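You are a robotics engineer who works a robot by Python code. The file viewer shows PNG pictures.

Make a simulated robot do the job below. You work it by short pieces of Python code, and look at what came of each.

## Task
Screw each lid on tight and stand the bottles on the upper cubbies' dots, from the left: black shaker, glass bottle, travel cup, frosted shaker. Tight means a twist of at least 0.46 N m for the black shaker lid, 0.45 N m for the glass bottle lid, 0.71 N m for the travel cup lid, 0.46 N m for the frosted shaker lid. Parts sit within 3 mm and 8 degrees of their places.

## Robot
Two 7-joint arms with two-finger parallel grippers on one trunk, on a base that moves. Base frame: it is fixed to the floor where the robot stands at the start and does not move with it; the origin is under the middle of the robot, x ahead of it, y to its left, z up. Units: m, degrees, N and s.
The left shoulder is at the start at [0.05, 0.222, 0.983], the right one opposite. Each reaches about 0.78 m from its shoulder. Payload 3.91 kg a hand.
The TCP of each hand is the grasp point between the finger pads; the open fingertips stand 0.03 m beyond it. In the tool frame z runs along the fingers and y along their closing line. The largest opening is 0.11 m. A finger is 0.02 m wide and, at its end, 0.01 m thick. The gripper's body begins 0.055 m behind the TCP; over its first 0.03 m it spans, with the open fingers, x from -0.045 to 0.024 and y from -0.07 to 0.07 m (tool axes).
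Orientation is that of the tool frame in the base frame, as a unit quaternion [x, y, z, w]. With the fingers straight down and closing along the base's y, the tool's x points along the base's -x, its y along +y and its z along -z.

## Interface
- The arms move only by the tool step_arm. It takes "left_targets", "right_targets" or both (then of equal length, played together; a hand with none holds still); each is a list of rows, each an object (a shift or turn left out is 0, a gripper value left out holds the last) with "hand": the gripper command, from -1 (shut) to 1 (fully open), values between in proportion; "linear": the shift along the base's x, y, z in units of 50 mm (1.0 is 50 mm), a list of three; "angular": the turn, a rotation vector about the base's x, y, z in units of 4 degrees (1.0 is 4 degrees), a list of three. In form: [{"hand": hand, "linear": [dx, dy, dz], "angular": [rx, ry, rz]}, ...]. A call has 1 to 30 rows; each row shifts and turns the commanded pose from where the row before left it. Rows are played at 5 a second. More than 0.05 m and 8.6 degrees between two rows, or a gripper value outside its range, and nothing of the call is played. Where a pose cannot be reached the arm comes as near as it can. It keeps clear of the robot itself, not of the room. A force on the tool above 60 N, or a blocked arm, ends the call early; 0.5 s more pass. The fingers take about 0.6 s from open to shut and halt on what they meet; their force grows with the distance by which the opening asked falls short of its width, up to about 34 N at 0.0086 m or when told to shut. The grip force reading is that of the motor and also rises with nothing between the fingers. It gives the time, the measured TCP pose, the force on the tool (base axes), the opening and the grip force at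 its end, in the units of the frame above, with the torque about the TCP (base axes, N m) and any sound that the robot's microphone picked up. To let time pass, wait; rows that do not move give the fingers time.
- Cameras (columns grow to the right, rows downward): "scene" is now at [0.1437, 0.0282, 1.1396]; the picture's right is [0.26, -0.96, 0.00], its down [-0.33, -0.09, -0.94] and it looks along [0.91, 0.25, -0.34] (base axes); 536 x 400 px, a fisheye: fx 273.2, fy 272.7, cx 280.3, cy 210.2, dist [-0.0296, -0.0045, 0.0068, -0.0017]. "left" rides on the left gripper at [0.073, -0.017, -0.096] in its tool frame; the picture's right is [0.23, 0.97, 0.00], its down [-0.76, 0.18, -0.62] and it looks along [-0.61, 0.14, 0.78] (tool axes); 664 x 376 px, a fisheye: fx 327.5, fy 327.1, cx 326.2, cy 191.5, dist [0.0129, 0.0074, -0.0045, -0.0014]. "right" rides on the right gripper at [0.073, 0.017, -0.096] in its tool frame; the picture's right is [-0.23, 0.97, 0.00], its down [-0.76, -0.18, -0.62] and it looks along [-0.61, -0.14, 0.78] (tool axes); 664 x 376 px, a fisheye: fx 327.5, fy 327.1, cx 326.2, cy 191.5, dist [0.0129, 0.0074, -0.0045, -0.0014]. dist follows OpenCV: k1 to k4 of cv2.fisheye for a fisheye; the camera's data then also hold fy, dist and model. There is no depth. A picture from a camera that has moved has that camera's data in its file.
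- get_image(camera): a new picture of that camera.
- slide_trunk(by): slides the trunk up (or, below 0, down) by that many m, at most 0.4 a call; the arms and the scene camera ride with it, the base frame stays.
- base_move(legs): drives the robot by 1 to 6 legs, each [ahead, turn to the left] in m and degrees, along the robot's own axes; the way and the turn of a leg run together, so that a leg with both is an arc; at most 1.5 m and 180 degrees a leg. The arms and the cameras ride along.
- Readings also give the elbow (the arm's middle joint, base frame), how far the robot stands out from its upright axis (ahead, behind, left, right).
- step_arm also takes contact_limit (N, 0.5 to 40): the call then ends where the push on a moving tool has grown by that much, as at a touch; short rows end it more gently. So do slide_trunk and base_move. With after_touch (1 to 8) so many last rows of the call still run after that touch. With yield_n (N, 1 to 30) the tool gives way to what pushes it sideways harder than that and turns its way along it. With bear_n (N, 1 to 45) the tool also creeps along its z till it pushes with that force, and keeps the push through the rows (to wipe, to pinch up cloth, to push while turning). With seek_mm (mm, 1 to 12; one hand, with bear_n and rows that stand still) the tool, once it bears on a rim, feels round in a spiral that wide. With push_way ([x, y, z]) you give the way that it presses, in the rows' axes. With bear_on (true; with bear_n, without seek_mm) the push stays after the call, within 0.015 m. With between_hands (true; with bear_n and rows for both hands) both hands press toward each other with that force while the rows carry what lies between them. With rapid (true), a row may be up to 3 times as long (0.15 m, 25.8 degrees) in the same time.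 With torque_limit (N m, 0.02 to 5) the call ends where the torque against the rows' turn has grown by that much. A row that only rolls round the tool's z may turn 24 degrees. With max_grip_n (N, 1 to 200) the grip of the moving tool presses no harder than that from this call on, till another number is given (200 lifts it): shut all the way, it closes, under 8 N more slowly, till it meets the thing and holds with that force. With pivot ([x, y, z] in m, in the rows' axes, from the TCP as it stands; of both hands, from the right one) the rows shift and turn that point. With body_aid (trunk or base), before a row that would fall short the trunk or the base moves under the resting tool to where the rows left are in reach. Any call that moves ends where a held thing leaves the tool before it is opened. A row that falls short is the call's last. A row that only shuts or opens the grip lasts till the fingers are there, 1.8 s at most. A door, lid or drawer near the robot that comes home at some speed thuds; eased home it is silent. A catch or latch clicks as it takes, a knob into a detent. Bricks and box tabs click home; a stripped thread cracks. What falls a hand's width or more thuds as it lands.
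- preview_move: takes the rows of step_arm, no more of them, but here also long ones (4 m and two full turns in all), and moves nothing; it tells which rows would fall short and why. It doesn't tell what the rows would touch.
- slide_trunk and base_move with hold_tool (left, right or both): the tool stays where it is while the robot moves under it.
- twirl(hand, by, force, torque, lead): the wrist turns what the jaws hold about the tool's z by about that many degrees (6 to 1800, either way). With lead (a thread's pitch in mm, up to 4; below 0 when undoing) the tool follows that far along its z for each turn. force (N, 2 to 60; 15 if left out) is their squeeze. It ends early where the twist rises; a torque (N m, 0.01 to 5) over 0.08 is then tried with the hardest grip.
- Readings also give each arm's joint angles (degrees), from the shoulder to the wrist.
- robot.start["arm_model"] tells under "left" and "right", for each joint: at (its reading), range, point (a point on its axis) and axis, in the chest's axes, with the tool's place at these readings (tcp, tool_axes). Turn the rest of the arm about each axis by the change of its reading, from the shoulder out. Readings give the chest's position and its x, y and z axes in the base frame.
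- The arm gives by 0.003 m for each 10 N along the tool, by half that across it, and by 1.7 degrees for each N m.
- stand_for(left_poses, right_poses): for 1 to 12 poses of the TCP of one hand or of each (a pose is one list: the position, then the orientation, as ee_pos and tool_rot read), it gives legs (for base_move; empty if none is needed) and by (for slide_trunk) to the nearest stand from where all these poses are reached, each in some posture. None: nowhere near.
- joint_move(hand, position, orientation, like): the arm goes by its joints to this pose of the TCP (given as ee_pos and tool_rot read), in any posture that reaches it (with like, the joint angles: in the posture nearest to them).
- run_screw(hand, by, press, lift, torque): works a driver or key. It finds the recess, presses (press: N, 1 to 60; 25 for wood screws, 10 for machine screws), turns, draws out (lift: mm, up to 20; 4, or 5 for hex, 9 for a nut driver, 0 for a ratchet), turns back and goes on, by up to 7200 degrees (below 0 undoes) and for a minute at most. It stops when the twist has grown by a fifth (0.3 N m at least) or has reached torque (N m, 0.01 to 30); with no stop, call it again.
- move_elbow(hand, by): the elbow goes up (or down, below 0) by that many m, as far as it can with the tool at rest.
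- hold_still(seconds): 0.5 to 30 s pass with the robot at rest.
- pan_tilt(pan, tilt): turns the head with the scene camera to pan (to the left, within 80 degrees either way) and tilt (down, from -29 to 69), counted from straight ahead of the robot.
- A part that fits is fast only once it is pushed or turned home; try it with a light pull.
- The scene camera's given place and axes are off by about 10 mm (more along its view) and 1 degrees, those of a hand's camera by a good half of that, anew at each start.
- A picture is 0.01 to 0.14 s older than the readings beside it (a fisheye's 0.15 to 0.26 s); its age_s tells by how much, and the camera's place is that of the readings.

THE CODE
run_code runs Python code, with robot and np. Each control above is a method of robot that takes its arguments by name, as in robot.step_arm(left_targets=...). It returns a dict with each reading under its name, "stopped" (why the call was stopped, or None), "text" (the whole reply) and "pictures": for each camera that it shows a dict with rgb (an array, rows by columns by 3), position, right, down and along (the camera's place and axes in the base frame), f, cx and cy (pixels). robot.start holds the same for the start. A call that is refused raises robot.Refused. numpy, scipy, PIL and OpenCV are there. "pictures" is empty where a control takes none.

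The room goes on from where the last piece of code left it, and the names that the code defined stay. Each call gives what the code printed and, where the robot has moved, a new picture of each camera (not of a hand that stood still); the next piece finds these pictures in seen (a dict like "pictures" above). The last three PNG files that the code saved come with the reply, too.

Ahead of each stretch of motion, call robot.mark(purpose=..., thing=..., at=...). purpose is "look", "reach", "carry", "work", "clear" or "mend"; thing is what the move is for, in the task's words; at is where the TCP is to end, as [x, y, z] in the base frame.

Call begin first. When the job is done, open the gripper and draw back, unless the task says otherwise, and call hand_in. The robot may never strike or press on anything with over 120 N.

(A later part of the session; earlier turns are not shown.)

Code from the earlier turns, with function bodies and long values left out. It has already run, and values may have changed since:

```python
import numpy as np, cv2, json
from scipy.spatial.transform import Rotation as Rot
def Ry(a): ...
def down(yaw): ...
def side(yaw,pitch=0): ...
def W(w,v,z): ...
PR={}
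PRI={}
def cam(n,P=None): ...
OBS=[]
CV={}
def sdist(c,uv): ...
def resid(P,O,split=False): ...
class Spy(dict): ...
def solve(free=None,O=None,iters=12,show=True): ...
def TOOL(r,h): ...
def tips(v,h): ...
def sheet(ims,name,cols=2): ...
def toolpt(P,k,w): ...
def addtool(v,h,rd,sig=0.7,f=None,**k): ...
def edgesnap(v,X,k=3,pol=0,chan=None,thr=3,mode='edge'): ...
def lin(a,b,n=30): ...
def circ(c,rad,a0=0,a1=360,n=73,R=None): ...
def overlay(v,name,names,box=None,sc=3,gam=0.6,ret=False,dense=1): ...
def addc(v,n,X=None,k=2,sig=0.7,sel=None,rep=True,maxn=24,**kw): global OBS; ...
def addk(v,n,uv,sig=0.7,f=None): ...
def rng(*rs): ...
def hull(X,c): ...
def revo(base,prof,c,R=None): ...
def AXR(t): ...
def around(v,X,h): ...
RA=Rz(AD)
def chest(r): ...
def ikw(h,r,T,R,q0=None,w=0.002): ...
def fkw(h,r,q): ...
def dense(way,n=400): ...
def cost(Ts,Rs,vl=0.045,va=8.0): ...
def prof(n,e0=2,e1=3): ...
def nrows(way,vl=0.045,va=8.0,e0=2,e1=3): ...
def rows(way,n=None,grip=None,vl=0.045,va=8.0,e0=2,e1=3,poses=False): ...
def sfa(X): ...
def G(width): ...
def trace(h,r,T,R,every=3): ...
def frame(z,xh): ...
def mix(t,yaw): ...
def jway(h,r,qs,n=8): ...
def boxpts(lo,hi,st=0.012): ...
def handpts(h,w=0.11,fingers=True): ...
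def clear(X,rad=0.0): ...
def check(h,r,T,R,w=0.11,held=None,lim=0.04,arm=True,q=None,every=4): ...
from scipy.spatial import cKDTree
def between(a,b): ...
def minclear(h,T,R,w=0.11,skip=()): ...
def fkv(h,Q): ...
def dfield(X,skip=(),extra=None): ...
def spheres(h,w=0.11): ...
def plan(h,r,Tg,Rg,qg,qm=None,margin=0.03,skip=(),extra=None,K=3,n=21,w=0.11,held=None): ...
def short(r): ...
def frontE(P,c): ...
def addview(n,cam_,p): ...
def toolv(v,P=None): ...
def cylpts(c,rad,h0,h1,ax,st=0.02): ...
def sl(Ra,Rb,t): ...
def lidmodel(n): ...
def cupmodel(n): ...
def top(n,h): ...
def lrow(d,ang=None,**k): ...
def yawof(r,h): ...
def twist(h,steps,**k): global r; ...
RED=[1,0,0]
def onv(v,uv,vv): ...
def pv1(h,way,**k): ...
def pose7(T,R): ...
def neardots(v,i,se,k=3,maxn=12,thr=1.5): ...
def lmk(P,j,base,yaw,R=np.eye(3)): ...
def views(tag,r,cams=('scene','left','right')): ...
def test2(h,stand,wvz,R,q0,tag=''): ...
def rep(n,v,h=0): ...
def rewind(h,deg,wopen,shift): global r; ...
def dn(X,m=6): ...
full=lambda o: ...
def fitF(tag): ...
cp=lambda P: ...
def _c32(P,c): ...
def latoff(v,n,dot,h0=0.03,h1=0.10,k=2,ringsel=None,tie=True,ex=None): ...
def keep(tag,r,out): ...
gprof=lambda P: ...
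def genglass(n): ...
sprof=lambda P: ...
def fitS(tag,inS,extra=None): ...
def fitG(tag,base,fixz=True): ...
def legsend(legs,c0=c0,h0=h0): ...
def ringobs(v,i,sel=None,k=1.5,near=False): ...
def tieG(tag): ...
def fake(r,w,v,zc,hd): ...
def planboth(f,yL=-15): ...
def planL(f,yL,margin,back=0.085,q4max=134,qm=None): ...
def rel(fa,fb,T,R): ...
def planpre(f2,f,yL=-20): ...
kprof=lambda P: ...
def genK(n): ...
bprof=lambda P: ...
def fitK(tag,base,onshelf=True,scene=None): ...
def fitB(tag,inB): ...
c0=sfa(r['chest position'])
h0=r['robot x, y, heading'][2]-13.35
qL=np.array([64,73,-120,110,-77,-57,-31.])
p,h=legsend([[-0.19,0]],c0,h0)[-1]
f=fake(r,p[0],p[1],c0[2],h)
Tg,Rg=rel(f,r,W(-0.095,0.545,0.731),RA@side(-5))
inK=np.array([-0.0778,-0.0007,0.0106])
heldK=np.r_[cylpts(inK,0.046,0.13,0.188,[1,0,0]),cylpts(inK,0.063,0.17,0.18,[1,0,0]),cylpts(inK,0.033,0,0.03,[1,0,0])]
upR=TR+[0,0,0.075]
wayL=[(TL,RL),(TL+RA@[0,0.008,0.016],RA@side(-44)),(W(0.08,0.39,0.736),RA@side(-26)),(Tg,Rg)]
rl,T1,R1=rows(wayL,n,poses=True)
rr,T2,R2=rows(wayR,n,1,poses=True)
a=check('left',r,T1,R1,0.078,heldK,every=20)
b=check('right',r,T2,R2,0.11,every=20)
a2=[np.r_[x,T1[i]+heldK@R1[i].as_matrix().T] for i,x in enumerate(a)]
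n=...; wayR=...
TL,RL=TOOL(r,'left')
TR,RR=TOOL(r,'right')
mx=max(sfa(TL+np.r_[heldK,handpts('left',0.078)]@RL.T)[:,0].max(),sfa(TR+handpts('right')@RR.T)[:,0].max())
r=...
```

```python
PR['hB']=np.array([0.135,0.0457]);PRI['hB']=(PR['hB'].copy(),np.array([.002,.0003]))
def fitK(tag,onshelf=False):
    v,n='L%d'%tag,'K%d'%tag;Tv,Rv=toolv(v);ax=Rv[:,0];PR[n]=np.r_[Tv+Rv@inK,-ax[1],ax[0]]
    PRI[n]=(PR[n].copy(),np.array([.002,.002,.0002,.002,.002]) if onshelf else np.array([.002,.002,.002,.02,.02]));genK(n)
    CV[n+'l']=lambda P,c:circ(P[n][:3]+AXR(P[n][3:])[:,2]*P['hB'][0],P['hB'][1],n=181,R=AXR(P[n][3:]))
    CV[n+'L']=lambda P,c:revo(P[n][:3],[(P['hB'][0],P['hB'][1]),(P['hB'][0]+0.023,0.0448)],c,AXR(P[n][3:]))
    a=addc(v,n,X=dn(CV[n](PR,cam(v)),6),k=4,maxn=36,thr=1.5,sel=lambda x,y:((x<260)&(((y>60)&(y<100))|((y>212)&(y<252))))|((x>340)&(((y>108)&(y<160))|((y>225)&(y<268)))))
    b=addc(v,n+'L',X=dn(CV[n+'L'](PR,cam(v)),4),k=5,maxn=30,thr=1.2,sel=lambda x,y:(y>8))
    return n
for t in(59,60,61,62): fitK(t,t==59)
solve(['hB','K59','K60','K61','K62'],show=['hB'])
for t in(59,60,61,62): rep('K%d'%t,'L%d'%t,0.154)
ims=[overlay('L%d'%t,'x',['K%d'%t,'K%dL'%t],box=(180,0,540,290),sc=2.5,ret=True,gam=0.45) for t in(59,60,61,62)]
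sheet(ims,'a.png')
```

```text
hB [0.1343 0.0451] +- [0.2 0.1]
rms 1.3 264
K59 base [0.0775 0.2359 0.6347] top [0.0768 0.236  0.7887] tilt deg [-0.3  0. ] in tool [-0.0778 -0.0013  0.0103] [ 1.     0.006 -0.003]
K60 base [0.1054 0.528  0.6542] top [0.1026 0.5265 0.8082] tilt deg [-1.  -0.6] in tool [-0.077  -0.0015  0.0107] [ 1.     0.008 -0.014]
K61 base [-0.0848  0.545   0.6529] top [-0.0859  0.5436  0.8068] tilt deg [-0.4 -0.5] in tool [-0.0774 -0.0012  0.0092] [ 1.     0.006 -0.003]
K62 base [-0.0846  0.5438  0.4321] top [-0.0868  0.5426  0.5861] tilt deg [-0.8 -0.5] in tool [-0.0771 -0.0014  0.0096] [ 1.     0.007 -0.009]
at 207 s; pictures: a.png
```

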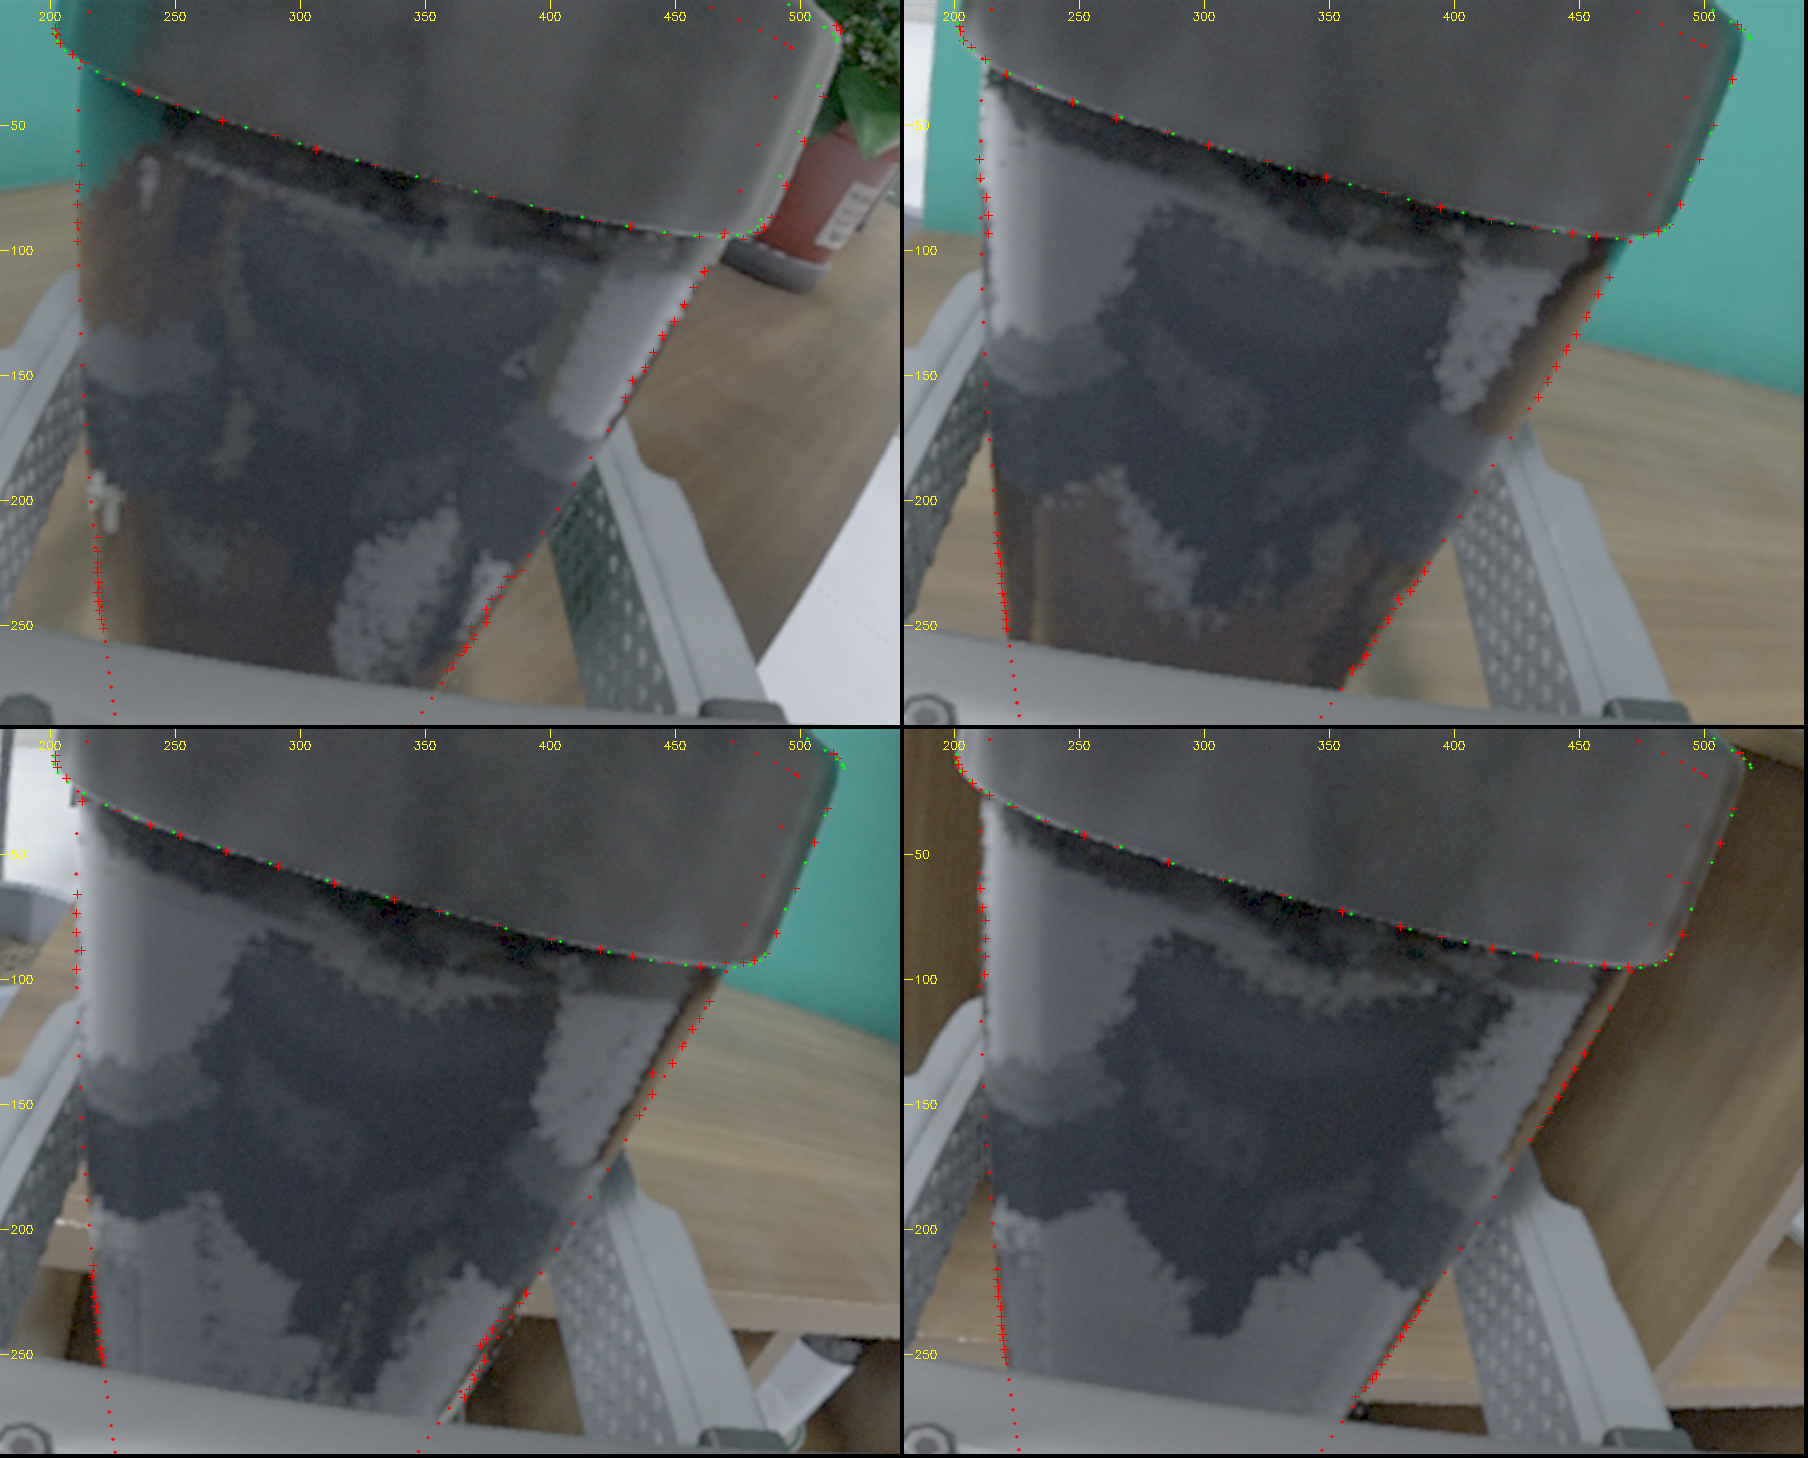

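View /workdir/runs/start0/a.png

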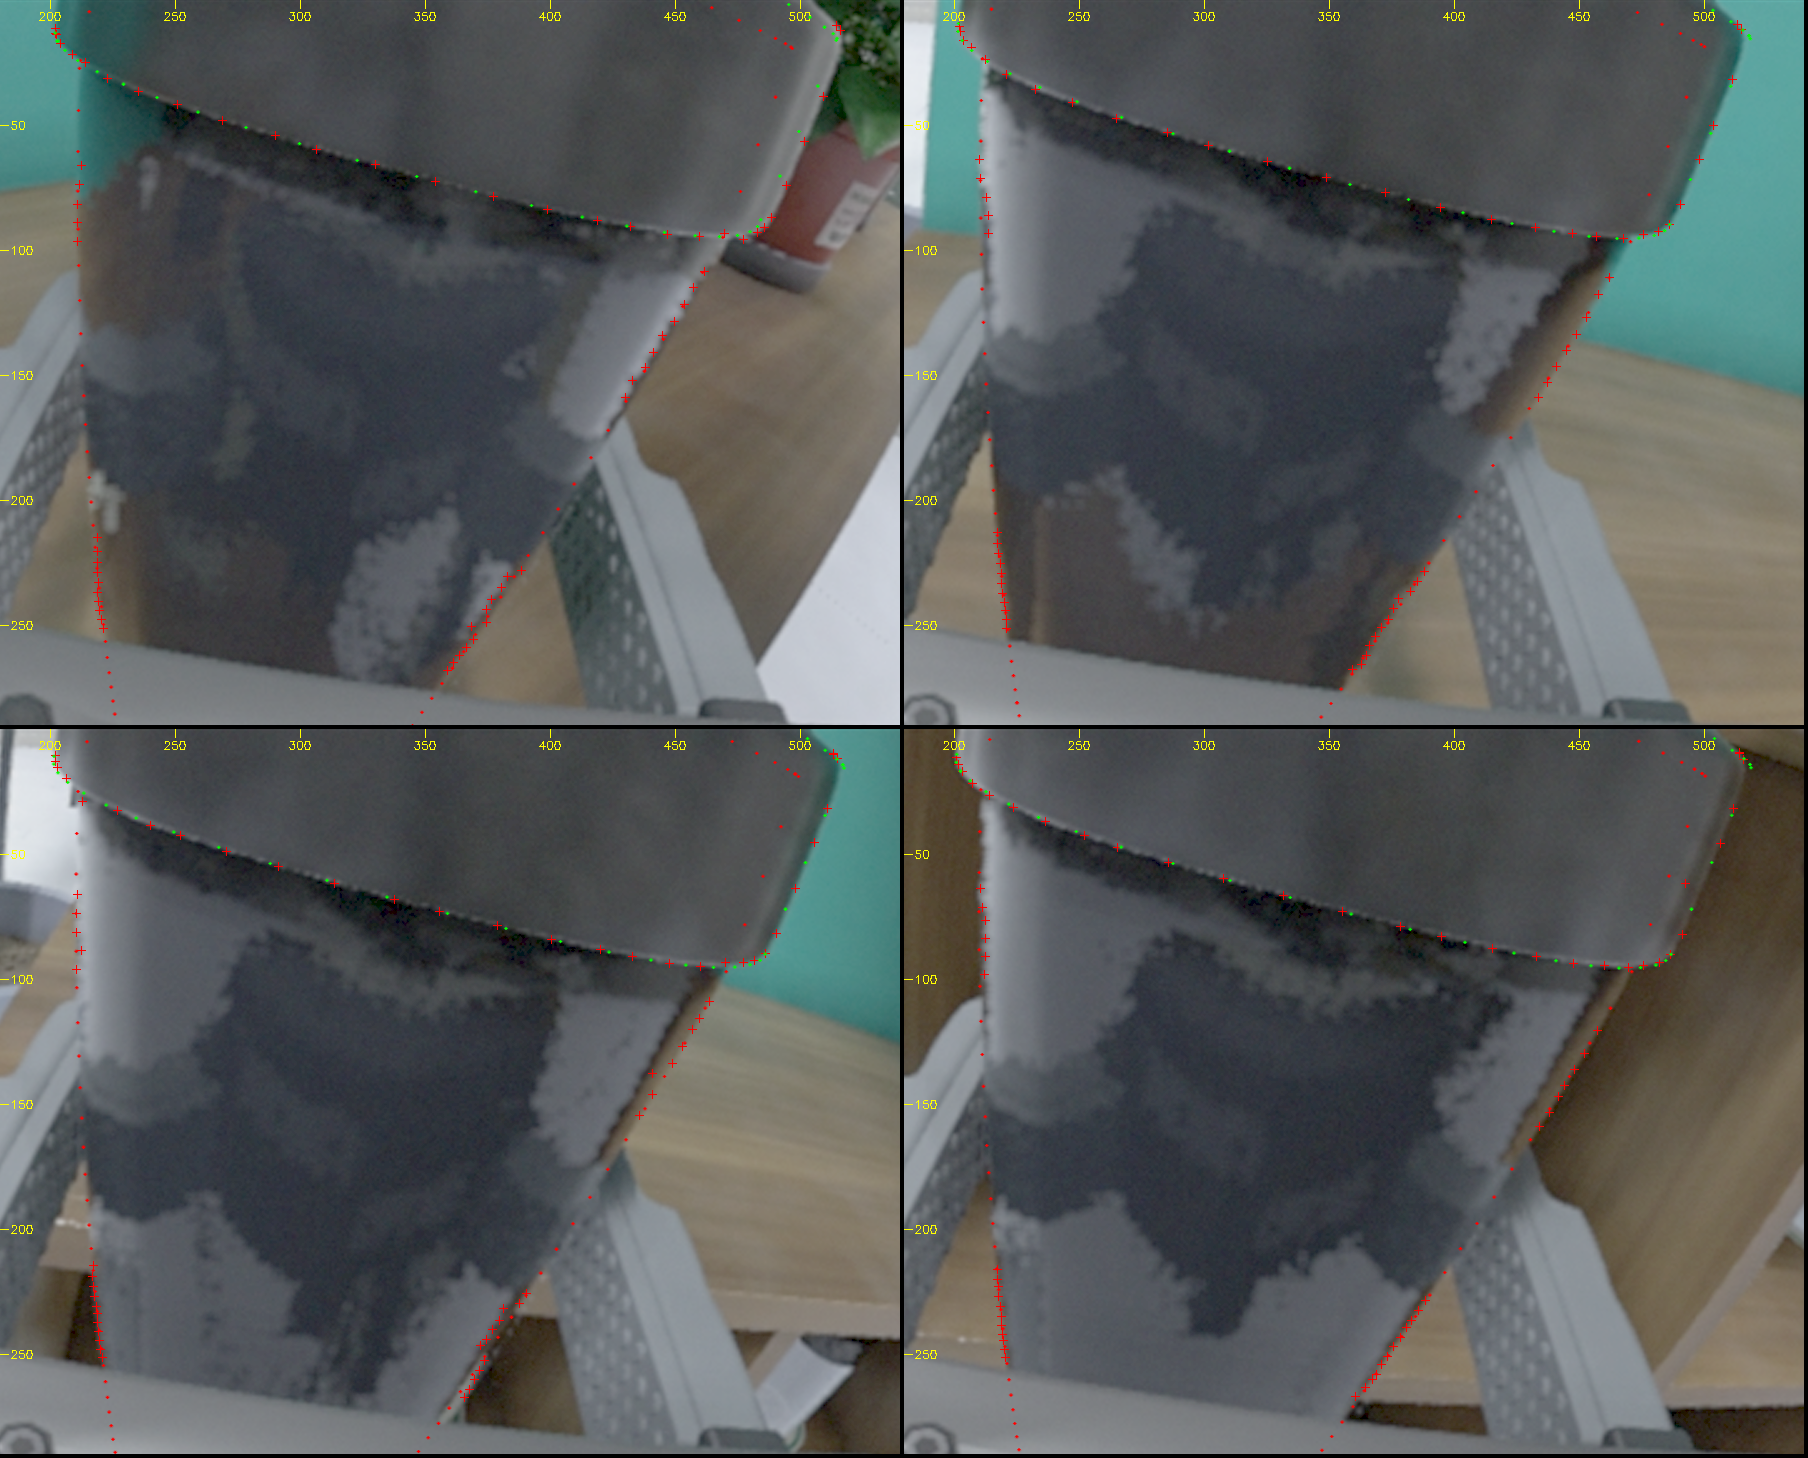

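```python
inK=np.array([-0.0777,-0.0011,0.0102]);axK=np.array([1,0.005,-0.004])
Rg=RA@Rot.from_rotvec([-0.004,0.003,0]).as_matrix()@side(1);print(RA.T@Rg@axK)
Tg=np.r_[PR['dot1'],0.3578+0.008]-Rg@inK;print(sfa(Tg))
T0,R0=TOOL(r,'left')
way=[(T0,R0),(W(-0.07,0.546,0.478),RA@side(-3)),(W(0.0,0.547,0.458),RA@side(0)),(W(0.08,0.547,0.449),Rg),(Tg,Rg)]
rw,T,R=rows(way,poses=True,vl=0.035);print(len(rw))
a=check('left',r,T,R,0.078,heldK,every=3)
print([round(float(clear(x)['sideL']),3) for x in a]);print([round(float(clear(T[i]+heldK@R[i].as_matrix().T)['top']),3) for i in range(len(T))])
print(robot.preview_move(left_targets=rw)['text'])
overlay('S62','a.png',['leftE','under','ring1','ring2','ring3','ring4','K62','K62L'],box=(50,130,370,290),sc=4.5)
```

```text
[-0.0009 -0.0011  1.    ]
[0.1453 0.5478 0.4435]
10
0 [-0.093  0.544  0.51 ] [  55.   76. -116.  121.  -64.  -72.  -47.] e0 elb [-0.36  0.75  0.71]
3 [-0.043  0.547  0.467] [  55.   65. -114.  107.  -58.  -74.  -43.] e0 elb [-0.32  0.73  0.68]
6 [0.059 0.547 0.451] [  60.   52. -112.   85.  -50.  -64.  -37.] e0 elb [-0.27  0.69  0.66]
9 [0.137 0.548 0.444] [  62.   41. -112.   63.  -49.  -54.  -29.] e0 elb [-0.23  0.64  0.65]
10 [0.145 0.548 0.444] [  62.   39. -112.   60.  -50.  -53.  -28.] e0 elb [-0.23  0.63  0.65]
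left {('hand', 'floor'): (0.038, 10), ('hand', 'sideL'): (0.018, 9), ('held', 'top'): (0.02, 1), ('held', 'floor'): (0.005, 10), ('held', 'sideL'): (0.023, 10)}
[0.074, 0.069, 0.059, 0.042, 0.035, 0.035, 0.019, 0.019, 0.019, 0.018, 0.018]
[0.02, 0.02, 0.03, 0.038, 0.046, 0.051, 0.054, 0.057, 0.06, 0.061, 0.062]
every row is in reach
at 207 s; pictures: scene, a.png
```

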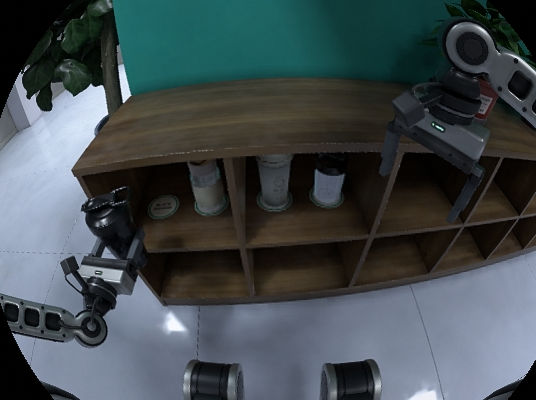

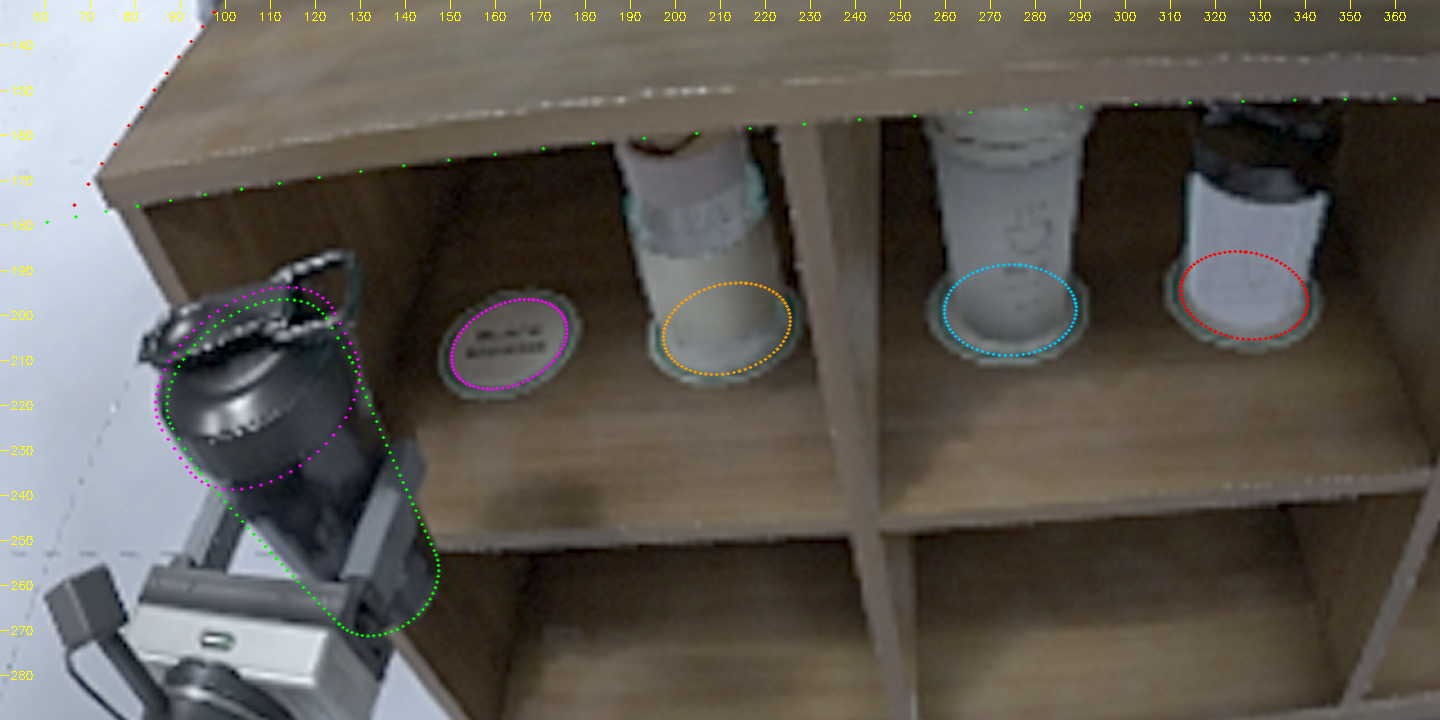

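```python
r=robot.step_arm(left_targets=rw);short(r);views(63,r);fitK(63)
a=overlay('L63','a.png',['K63','K63L','ringN1','dotN1','ringN2','dotN2'],box=(150,0,660,376),sc=2.5,ret=True,gam=0.45)
b=overlay('S63','a.png',['K63','K63L','ring1','ring2'],box=(110,140,240,260),sc=7,ret=True,gam=0.45)
sheet([a,b],'a.png')
```

```text
t 208.9 stopped: None
left [0.1452 0.5482 0.4403] z [ 1.     0.018 -0.002] x [0.002 0.004 1.   ] w 0.0779 g 34.2 F [0.1, 0.0, -1.4] M [0.01, 0.05, 0.01] 
   q [59.3, 39.3, -107.1, 59.1, -52.4, -51.4, -28.8] elb [-0.233  0.635  0.639]
right [-0.158   0.0357  0.6779] z [ 0.001  0.002 -1.   ] x [-0.565  0.825  0.001] w 0.1102 g 0.1 F [0.2, -0.3, 0.1] M [-0.01, -0.03, -0.01] 
   q [97.4, 50.5, -78.9, 114.7, 101.4, -103.0, 116.4] elb [-0.311 -0.199  0.799]
  >> left joints allow a turn about the tool's z of: [150.0, -210.0]
at 209 s; pictures: scene, left
```

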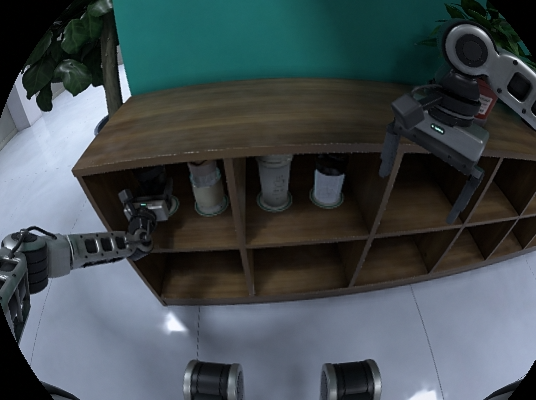

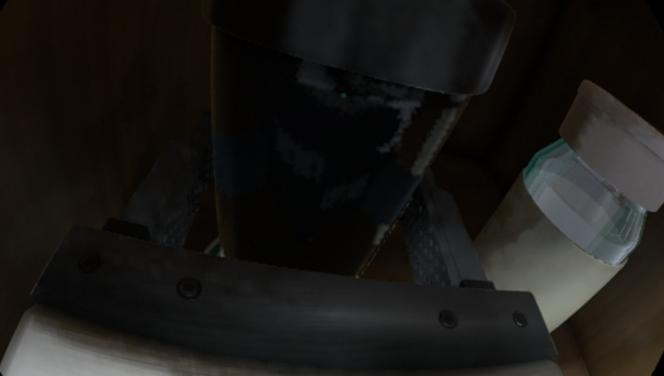

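View /workdir/runs/start0/a.png

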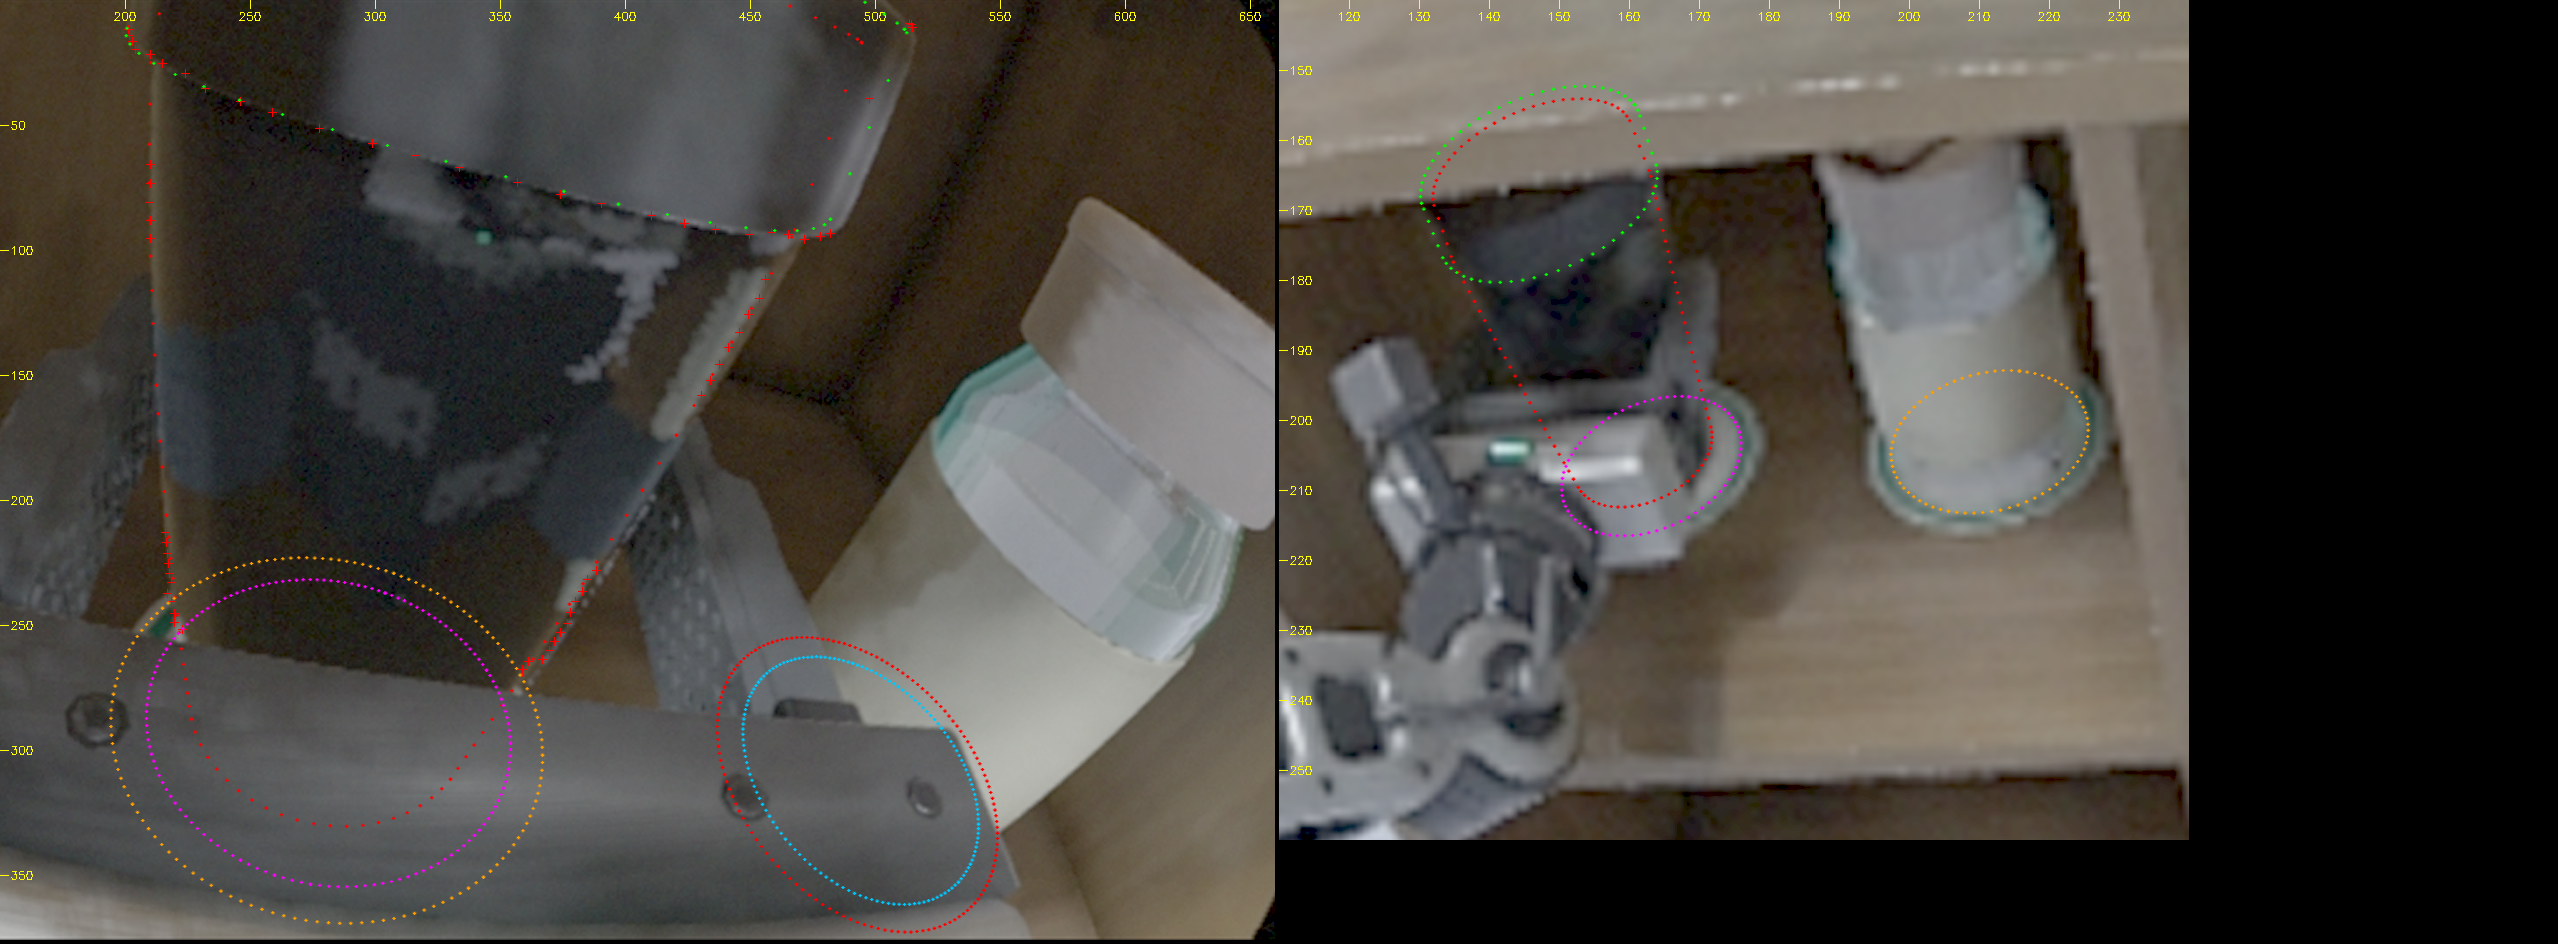

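```python
def tieK(tag):
    v,n='L%d'%tag,'K%d'%tag
    OBS[:]=[o for o in OBS if o[0]!=v];PR['v_'+v]=np.zeros(6)
    for it in range(2):
        neardots(v,'1',lambda x,y:(x<218)&(y>238)&(y<249),k=3.5,thr=0.6,maxn=6)
        X=circ([*PR['dot1'],PR['zd'][0]],PR['rN'][0],n=721);addc(v,'ringN1',X=X,k=3.5,pol=1,chan=RED,thr=0.6,maxn=4,sel=lambda x,y:(x<222)&(y>249)&(y<253),sig=0.8)
        addc(v,'G48',X=dn(CV['G48'](PR,cam(v)),6),k=4,maxn=20,thr=2,sel=lambda x,y:((x<520)&(y>178)&(y<232))|((x>556)&(y>275)&(y<325)))
        addc(v,'G48u',k=4,maxn=12,thr=1.5,sel=lambda x,y:(y>190)&(x>530)&(x<610)&(y>175+(x-525)*0.85))
        solve(['v_'+v],show=['v_'+v] if it else [])
    Tv,Rv=toolv(v);b=Tv+Rv@inK
    print('hand-held estimate off',(RA.T@(b-np.r_[PR['dot1'],0.3578])).round(4),'axis',(RA.T@Rv@axK).round(4))
    T,R=TOOL(r,'left');print('by reading',(RA.T@(T+R@inK-np.r_[PR['dot1'],0.3578])).round(4))
    ax=Rv@axK;PR[n]=np.r_[b,-ax[1],ax[0]];genK(n)
    a=overlay(v,'x',[n,'ringN1','dotN1'],box=(190,220,250,270),sc=14,ret=True,gam=0.45);b=overlay(v,'x',['G48','G48u'],box=(460,130,660,340),sc=3.5,ret=True,gam=0.5)
    sheet([a,b],'a.png')
tieK(63)
```

```text
rms 0.86 22
v_L63 [-0.0014  0.0043  0.001   0.0016  0.0005 -0.002 ] +- [1.5 1.5 1.3 0.3 0.3 0.3]
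rms 0.48 42
hand-held estimate off [-0.0027 -0.001   0.0068] axis [-0.0021 -0.0018  1.    ]
by reading [0.0001 0.0004 0.0048]
at 209 s; pictures: a.png
```

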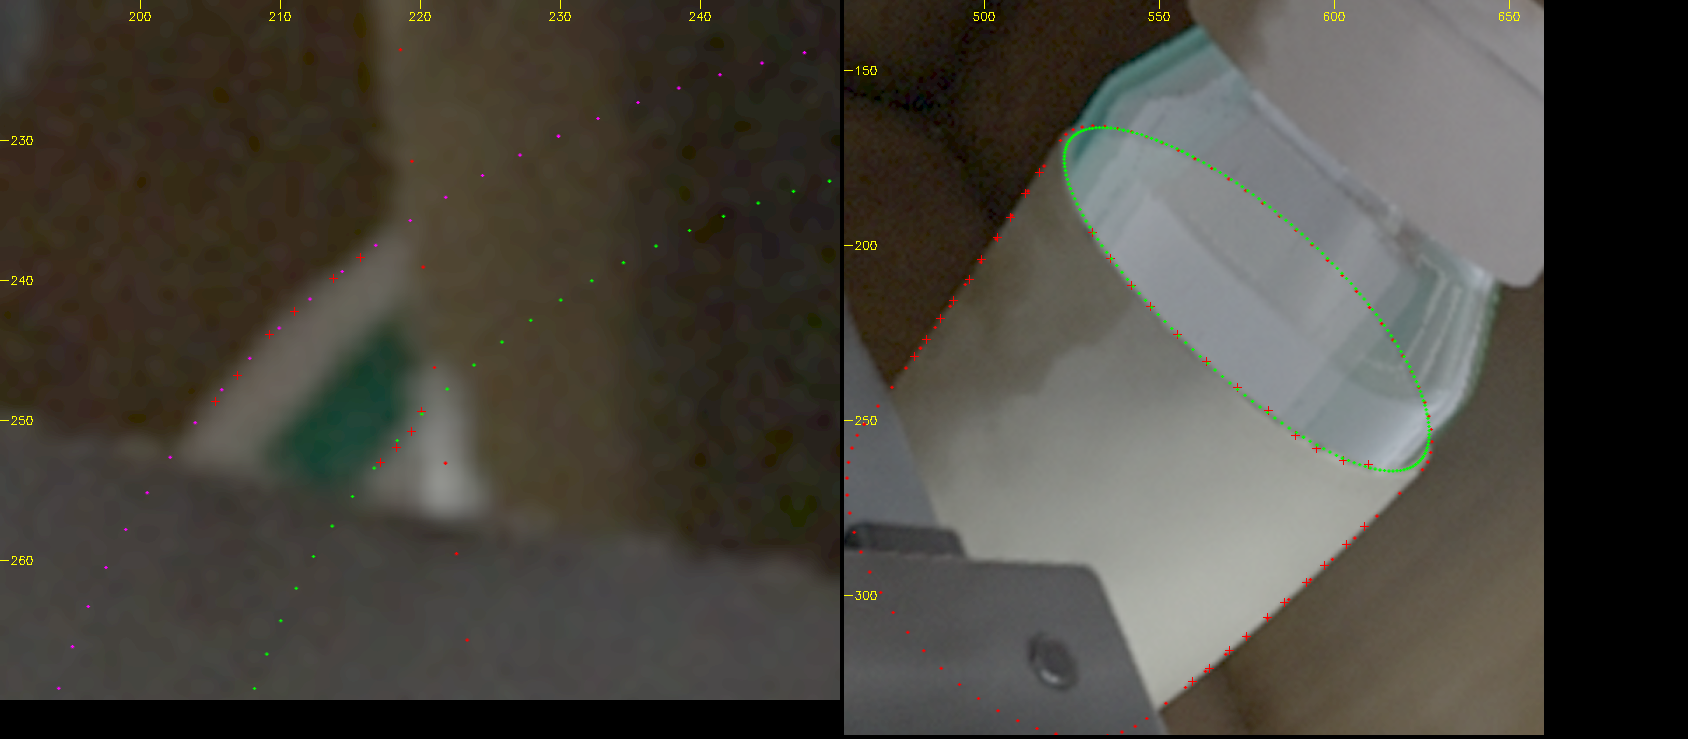

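View /workdir/runs/start0/a.png

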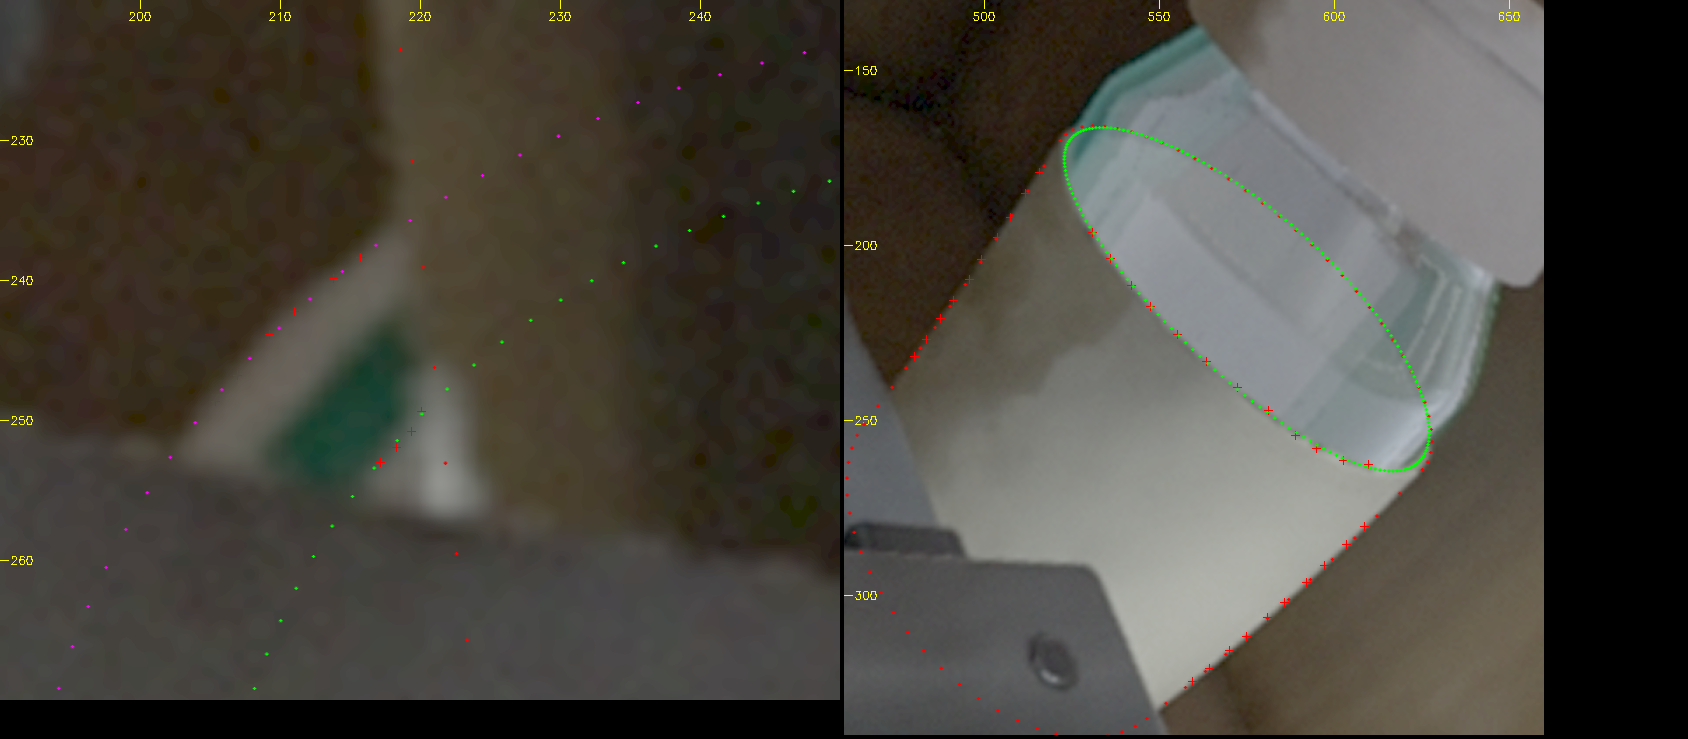

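```python
rw=[lrow(RA@[0.0018,0.0007,-0.0025]),lrow([0,0,-0.002])]+[lrow([0,0,-0.0012])]*6
r=robot.step_arm(left_targets=rw,contact_limit=2.5);short(r);views(64,r);tieK(64)
```

```text
t 210.6 stopped: stopped in row 6 (left hand): the force on the tool changed by as much as was asked; the commanded pose now lies on the row's line, as far along as the tool got
left [0.1478 0.5481 0.4364] z [1.    0.016 0.001] x [-0.001  0.003  1.   ] w 0.0779 g 33.4 F [0.9, -0.1, 0.3] M [0.02, -0.07, 0.02] 
   q [58.6, 38.0, -107.0, 56.7, -53.3, -51.2, -27.4] elb [-0.232  0.63   0.635]
right [-0.158   0.0357  0.6778] z [ 0.001  0.002 -1.   ] x [-0.565  0.825  0.001] w 0.1102 g 0.1 F [-0.2, -0.7, 0.1] M [-0.02, 0.0, 0.01] 
   q [97.4, 50.5, -78.9, 114.7, 101.4, -103.0, 116.4] elb [-0.311 -0.199  0.799]
  >> left joints allow a turn about the tool's z of: [160.0, -210.0]
  >> stopped in row 6 (left hand): the force on the tool changed by as much as was asked; the commanded pose now lies on the row's line, as far along as the tool got
rms 0.58 42
v_L64 [ 0.001   0.0022 -0.0009  0.0015 -0.0006 -0.0004] +- [1.6 1.5 1.3 0.3 0.3 0.3]
rms 0.4 42
hand-held estimate off [ 0.0021 -0.0003  0.0008] axis [-0.0052 -0.0008  1.    ]
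by reading [0.0029 0.0004 0.0009]
at 211 s; pictures: scene, left, a.png
```

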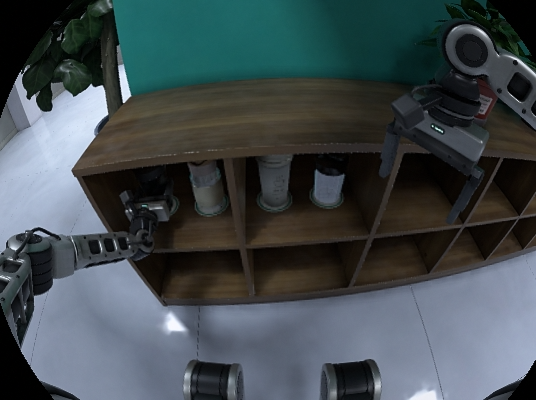

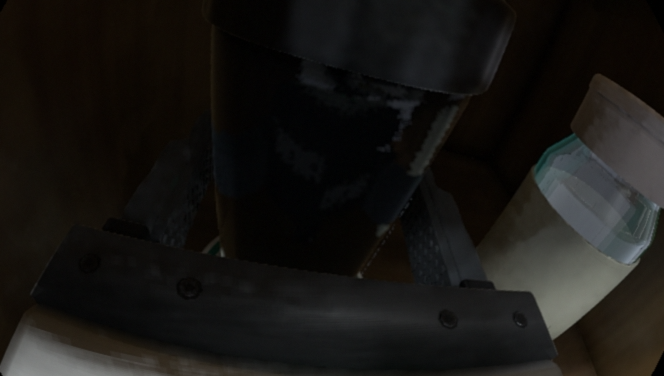

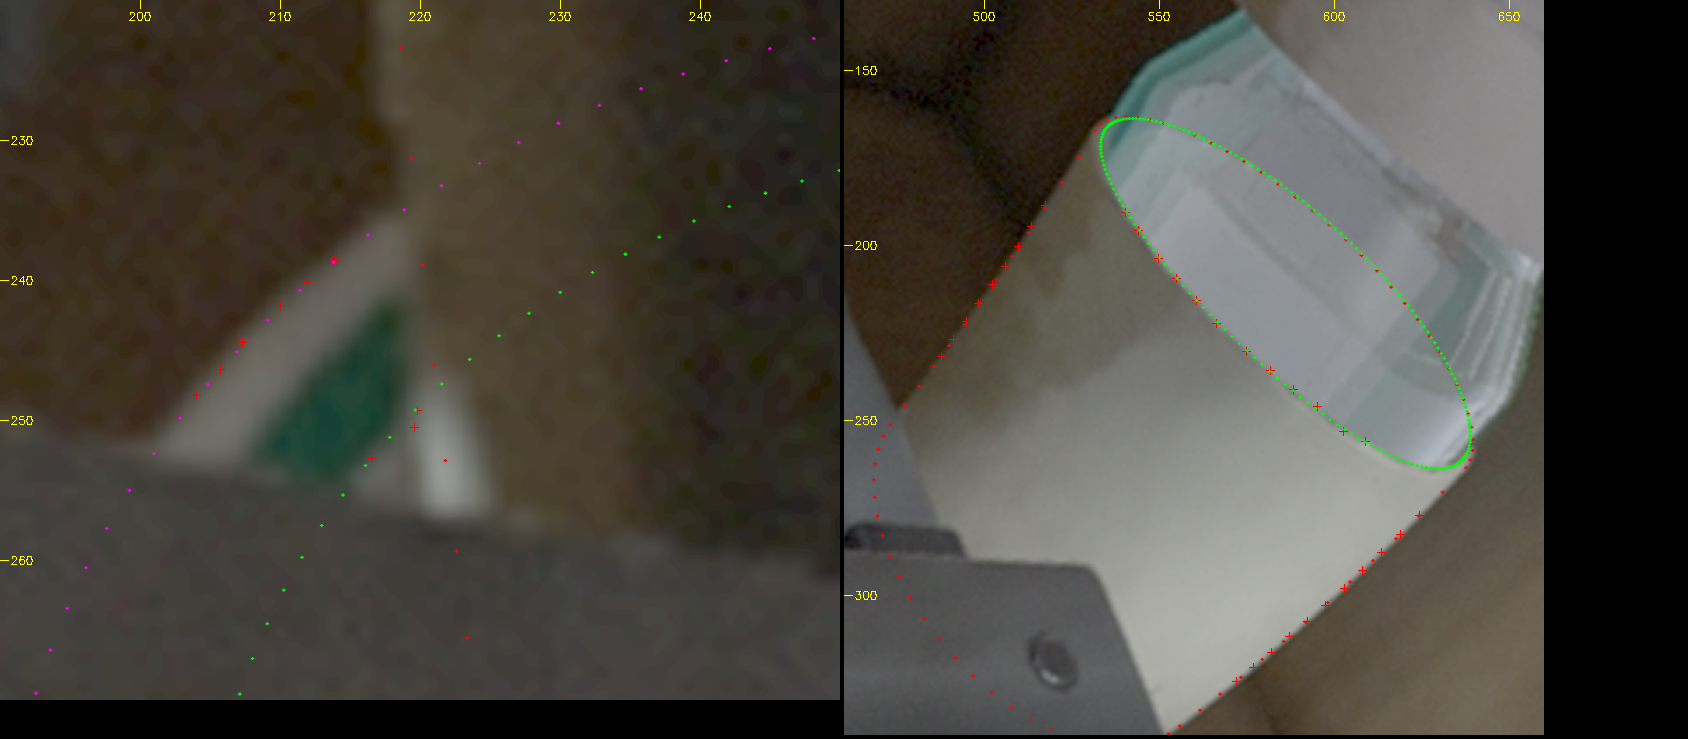

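```python
rw=[lrow(RA@[-0.0011,0,0.0018]),lrow(RA@[-0.0011,0,0])]+[lrow([0,0,-0.001])]*5
r=robot.step_arm(left_targets=rw,contact_limit=3);short(r);views(65,r);tieK(65)
```

```text
t 212.7 stopped: stopped in row 7 (left hand): the force on the tool changed by as much as was asked; the commanded pose now lies on the row's line, as far along as the tool got
left [0.1455 0.549  0.4359] z [1.    0.019 0.001] x [-0.001  0.003  1.   ] w 0.0779 g 34.3 F [1.2, -0.3, -0.1] M [-0.01, -0.03, 0.0] 
   q [58.4, 38.5, -106.9, 57.5, -53.3, -51.5, -27.7] elb [-0.234  0.628  0.637]
right [-0.158   0.0357  0.6778] z [ 0.001  0.002 -1.   ] x [-0.565  0.825  0.001] w 0.1102 g 0.0 F [0.2, -1.0, 0.7] M [0.0, -0.02, 0.03] 
   q [97.4, 50.5, -78.9, 114.7, 101.4, -103.0, 116.4] elb [-0.311 -0.199  0.799]
  >> left joints allow a turn about the tool's z of: [160.0, -210.0]
  >> stopped in row 7 (left hand): the force on the tool changed by as much as was asked; the commanded pose now lies on the row's line, as far along as the tool got
rms 0.78 42
v_L65 [-0.0002  0.0022 -0.0022  0.0016  0.      0.0005] +- [1.6 1.5 1.4 0.3 0.3 0.3]
rms 0.72 42
hand-held estimate off [-0.0004  0.      0.0009] axis [-0.0063 -0.0007  1.    ]
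by reading [0.0006 0.0012 0.0004]
at 213 s; pictures: scene, a.png
```

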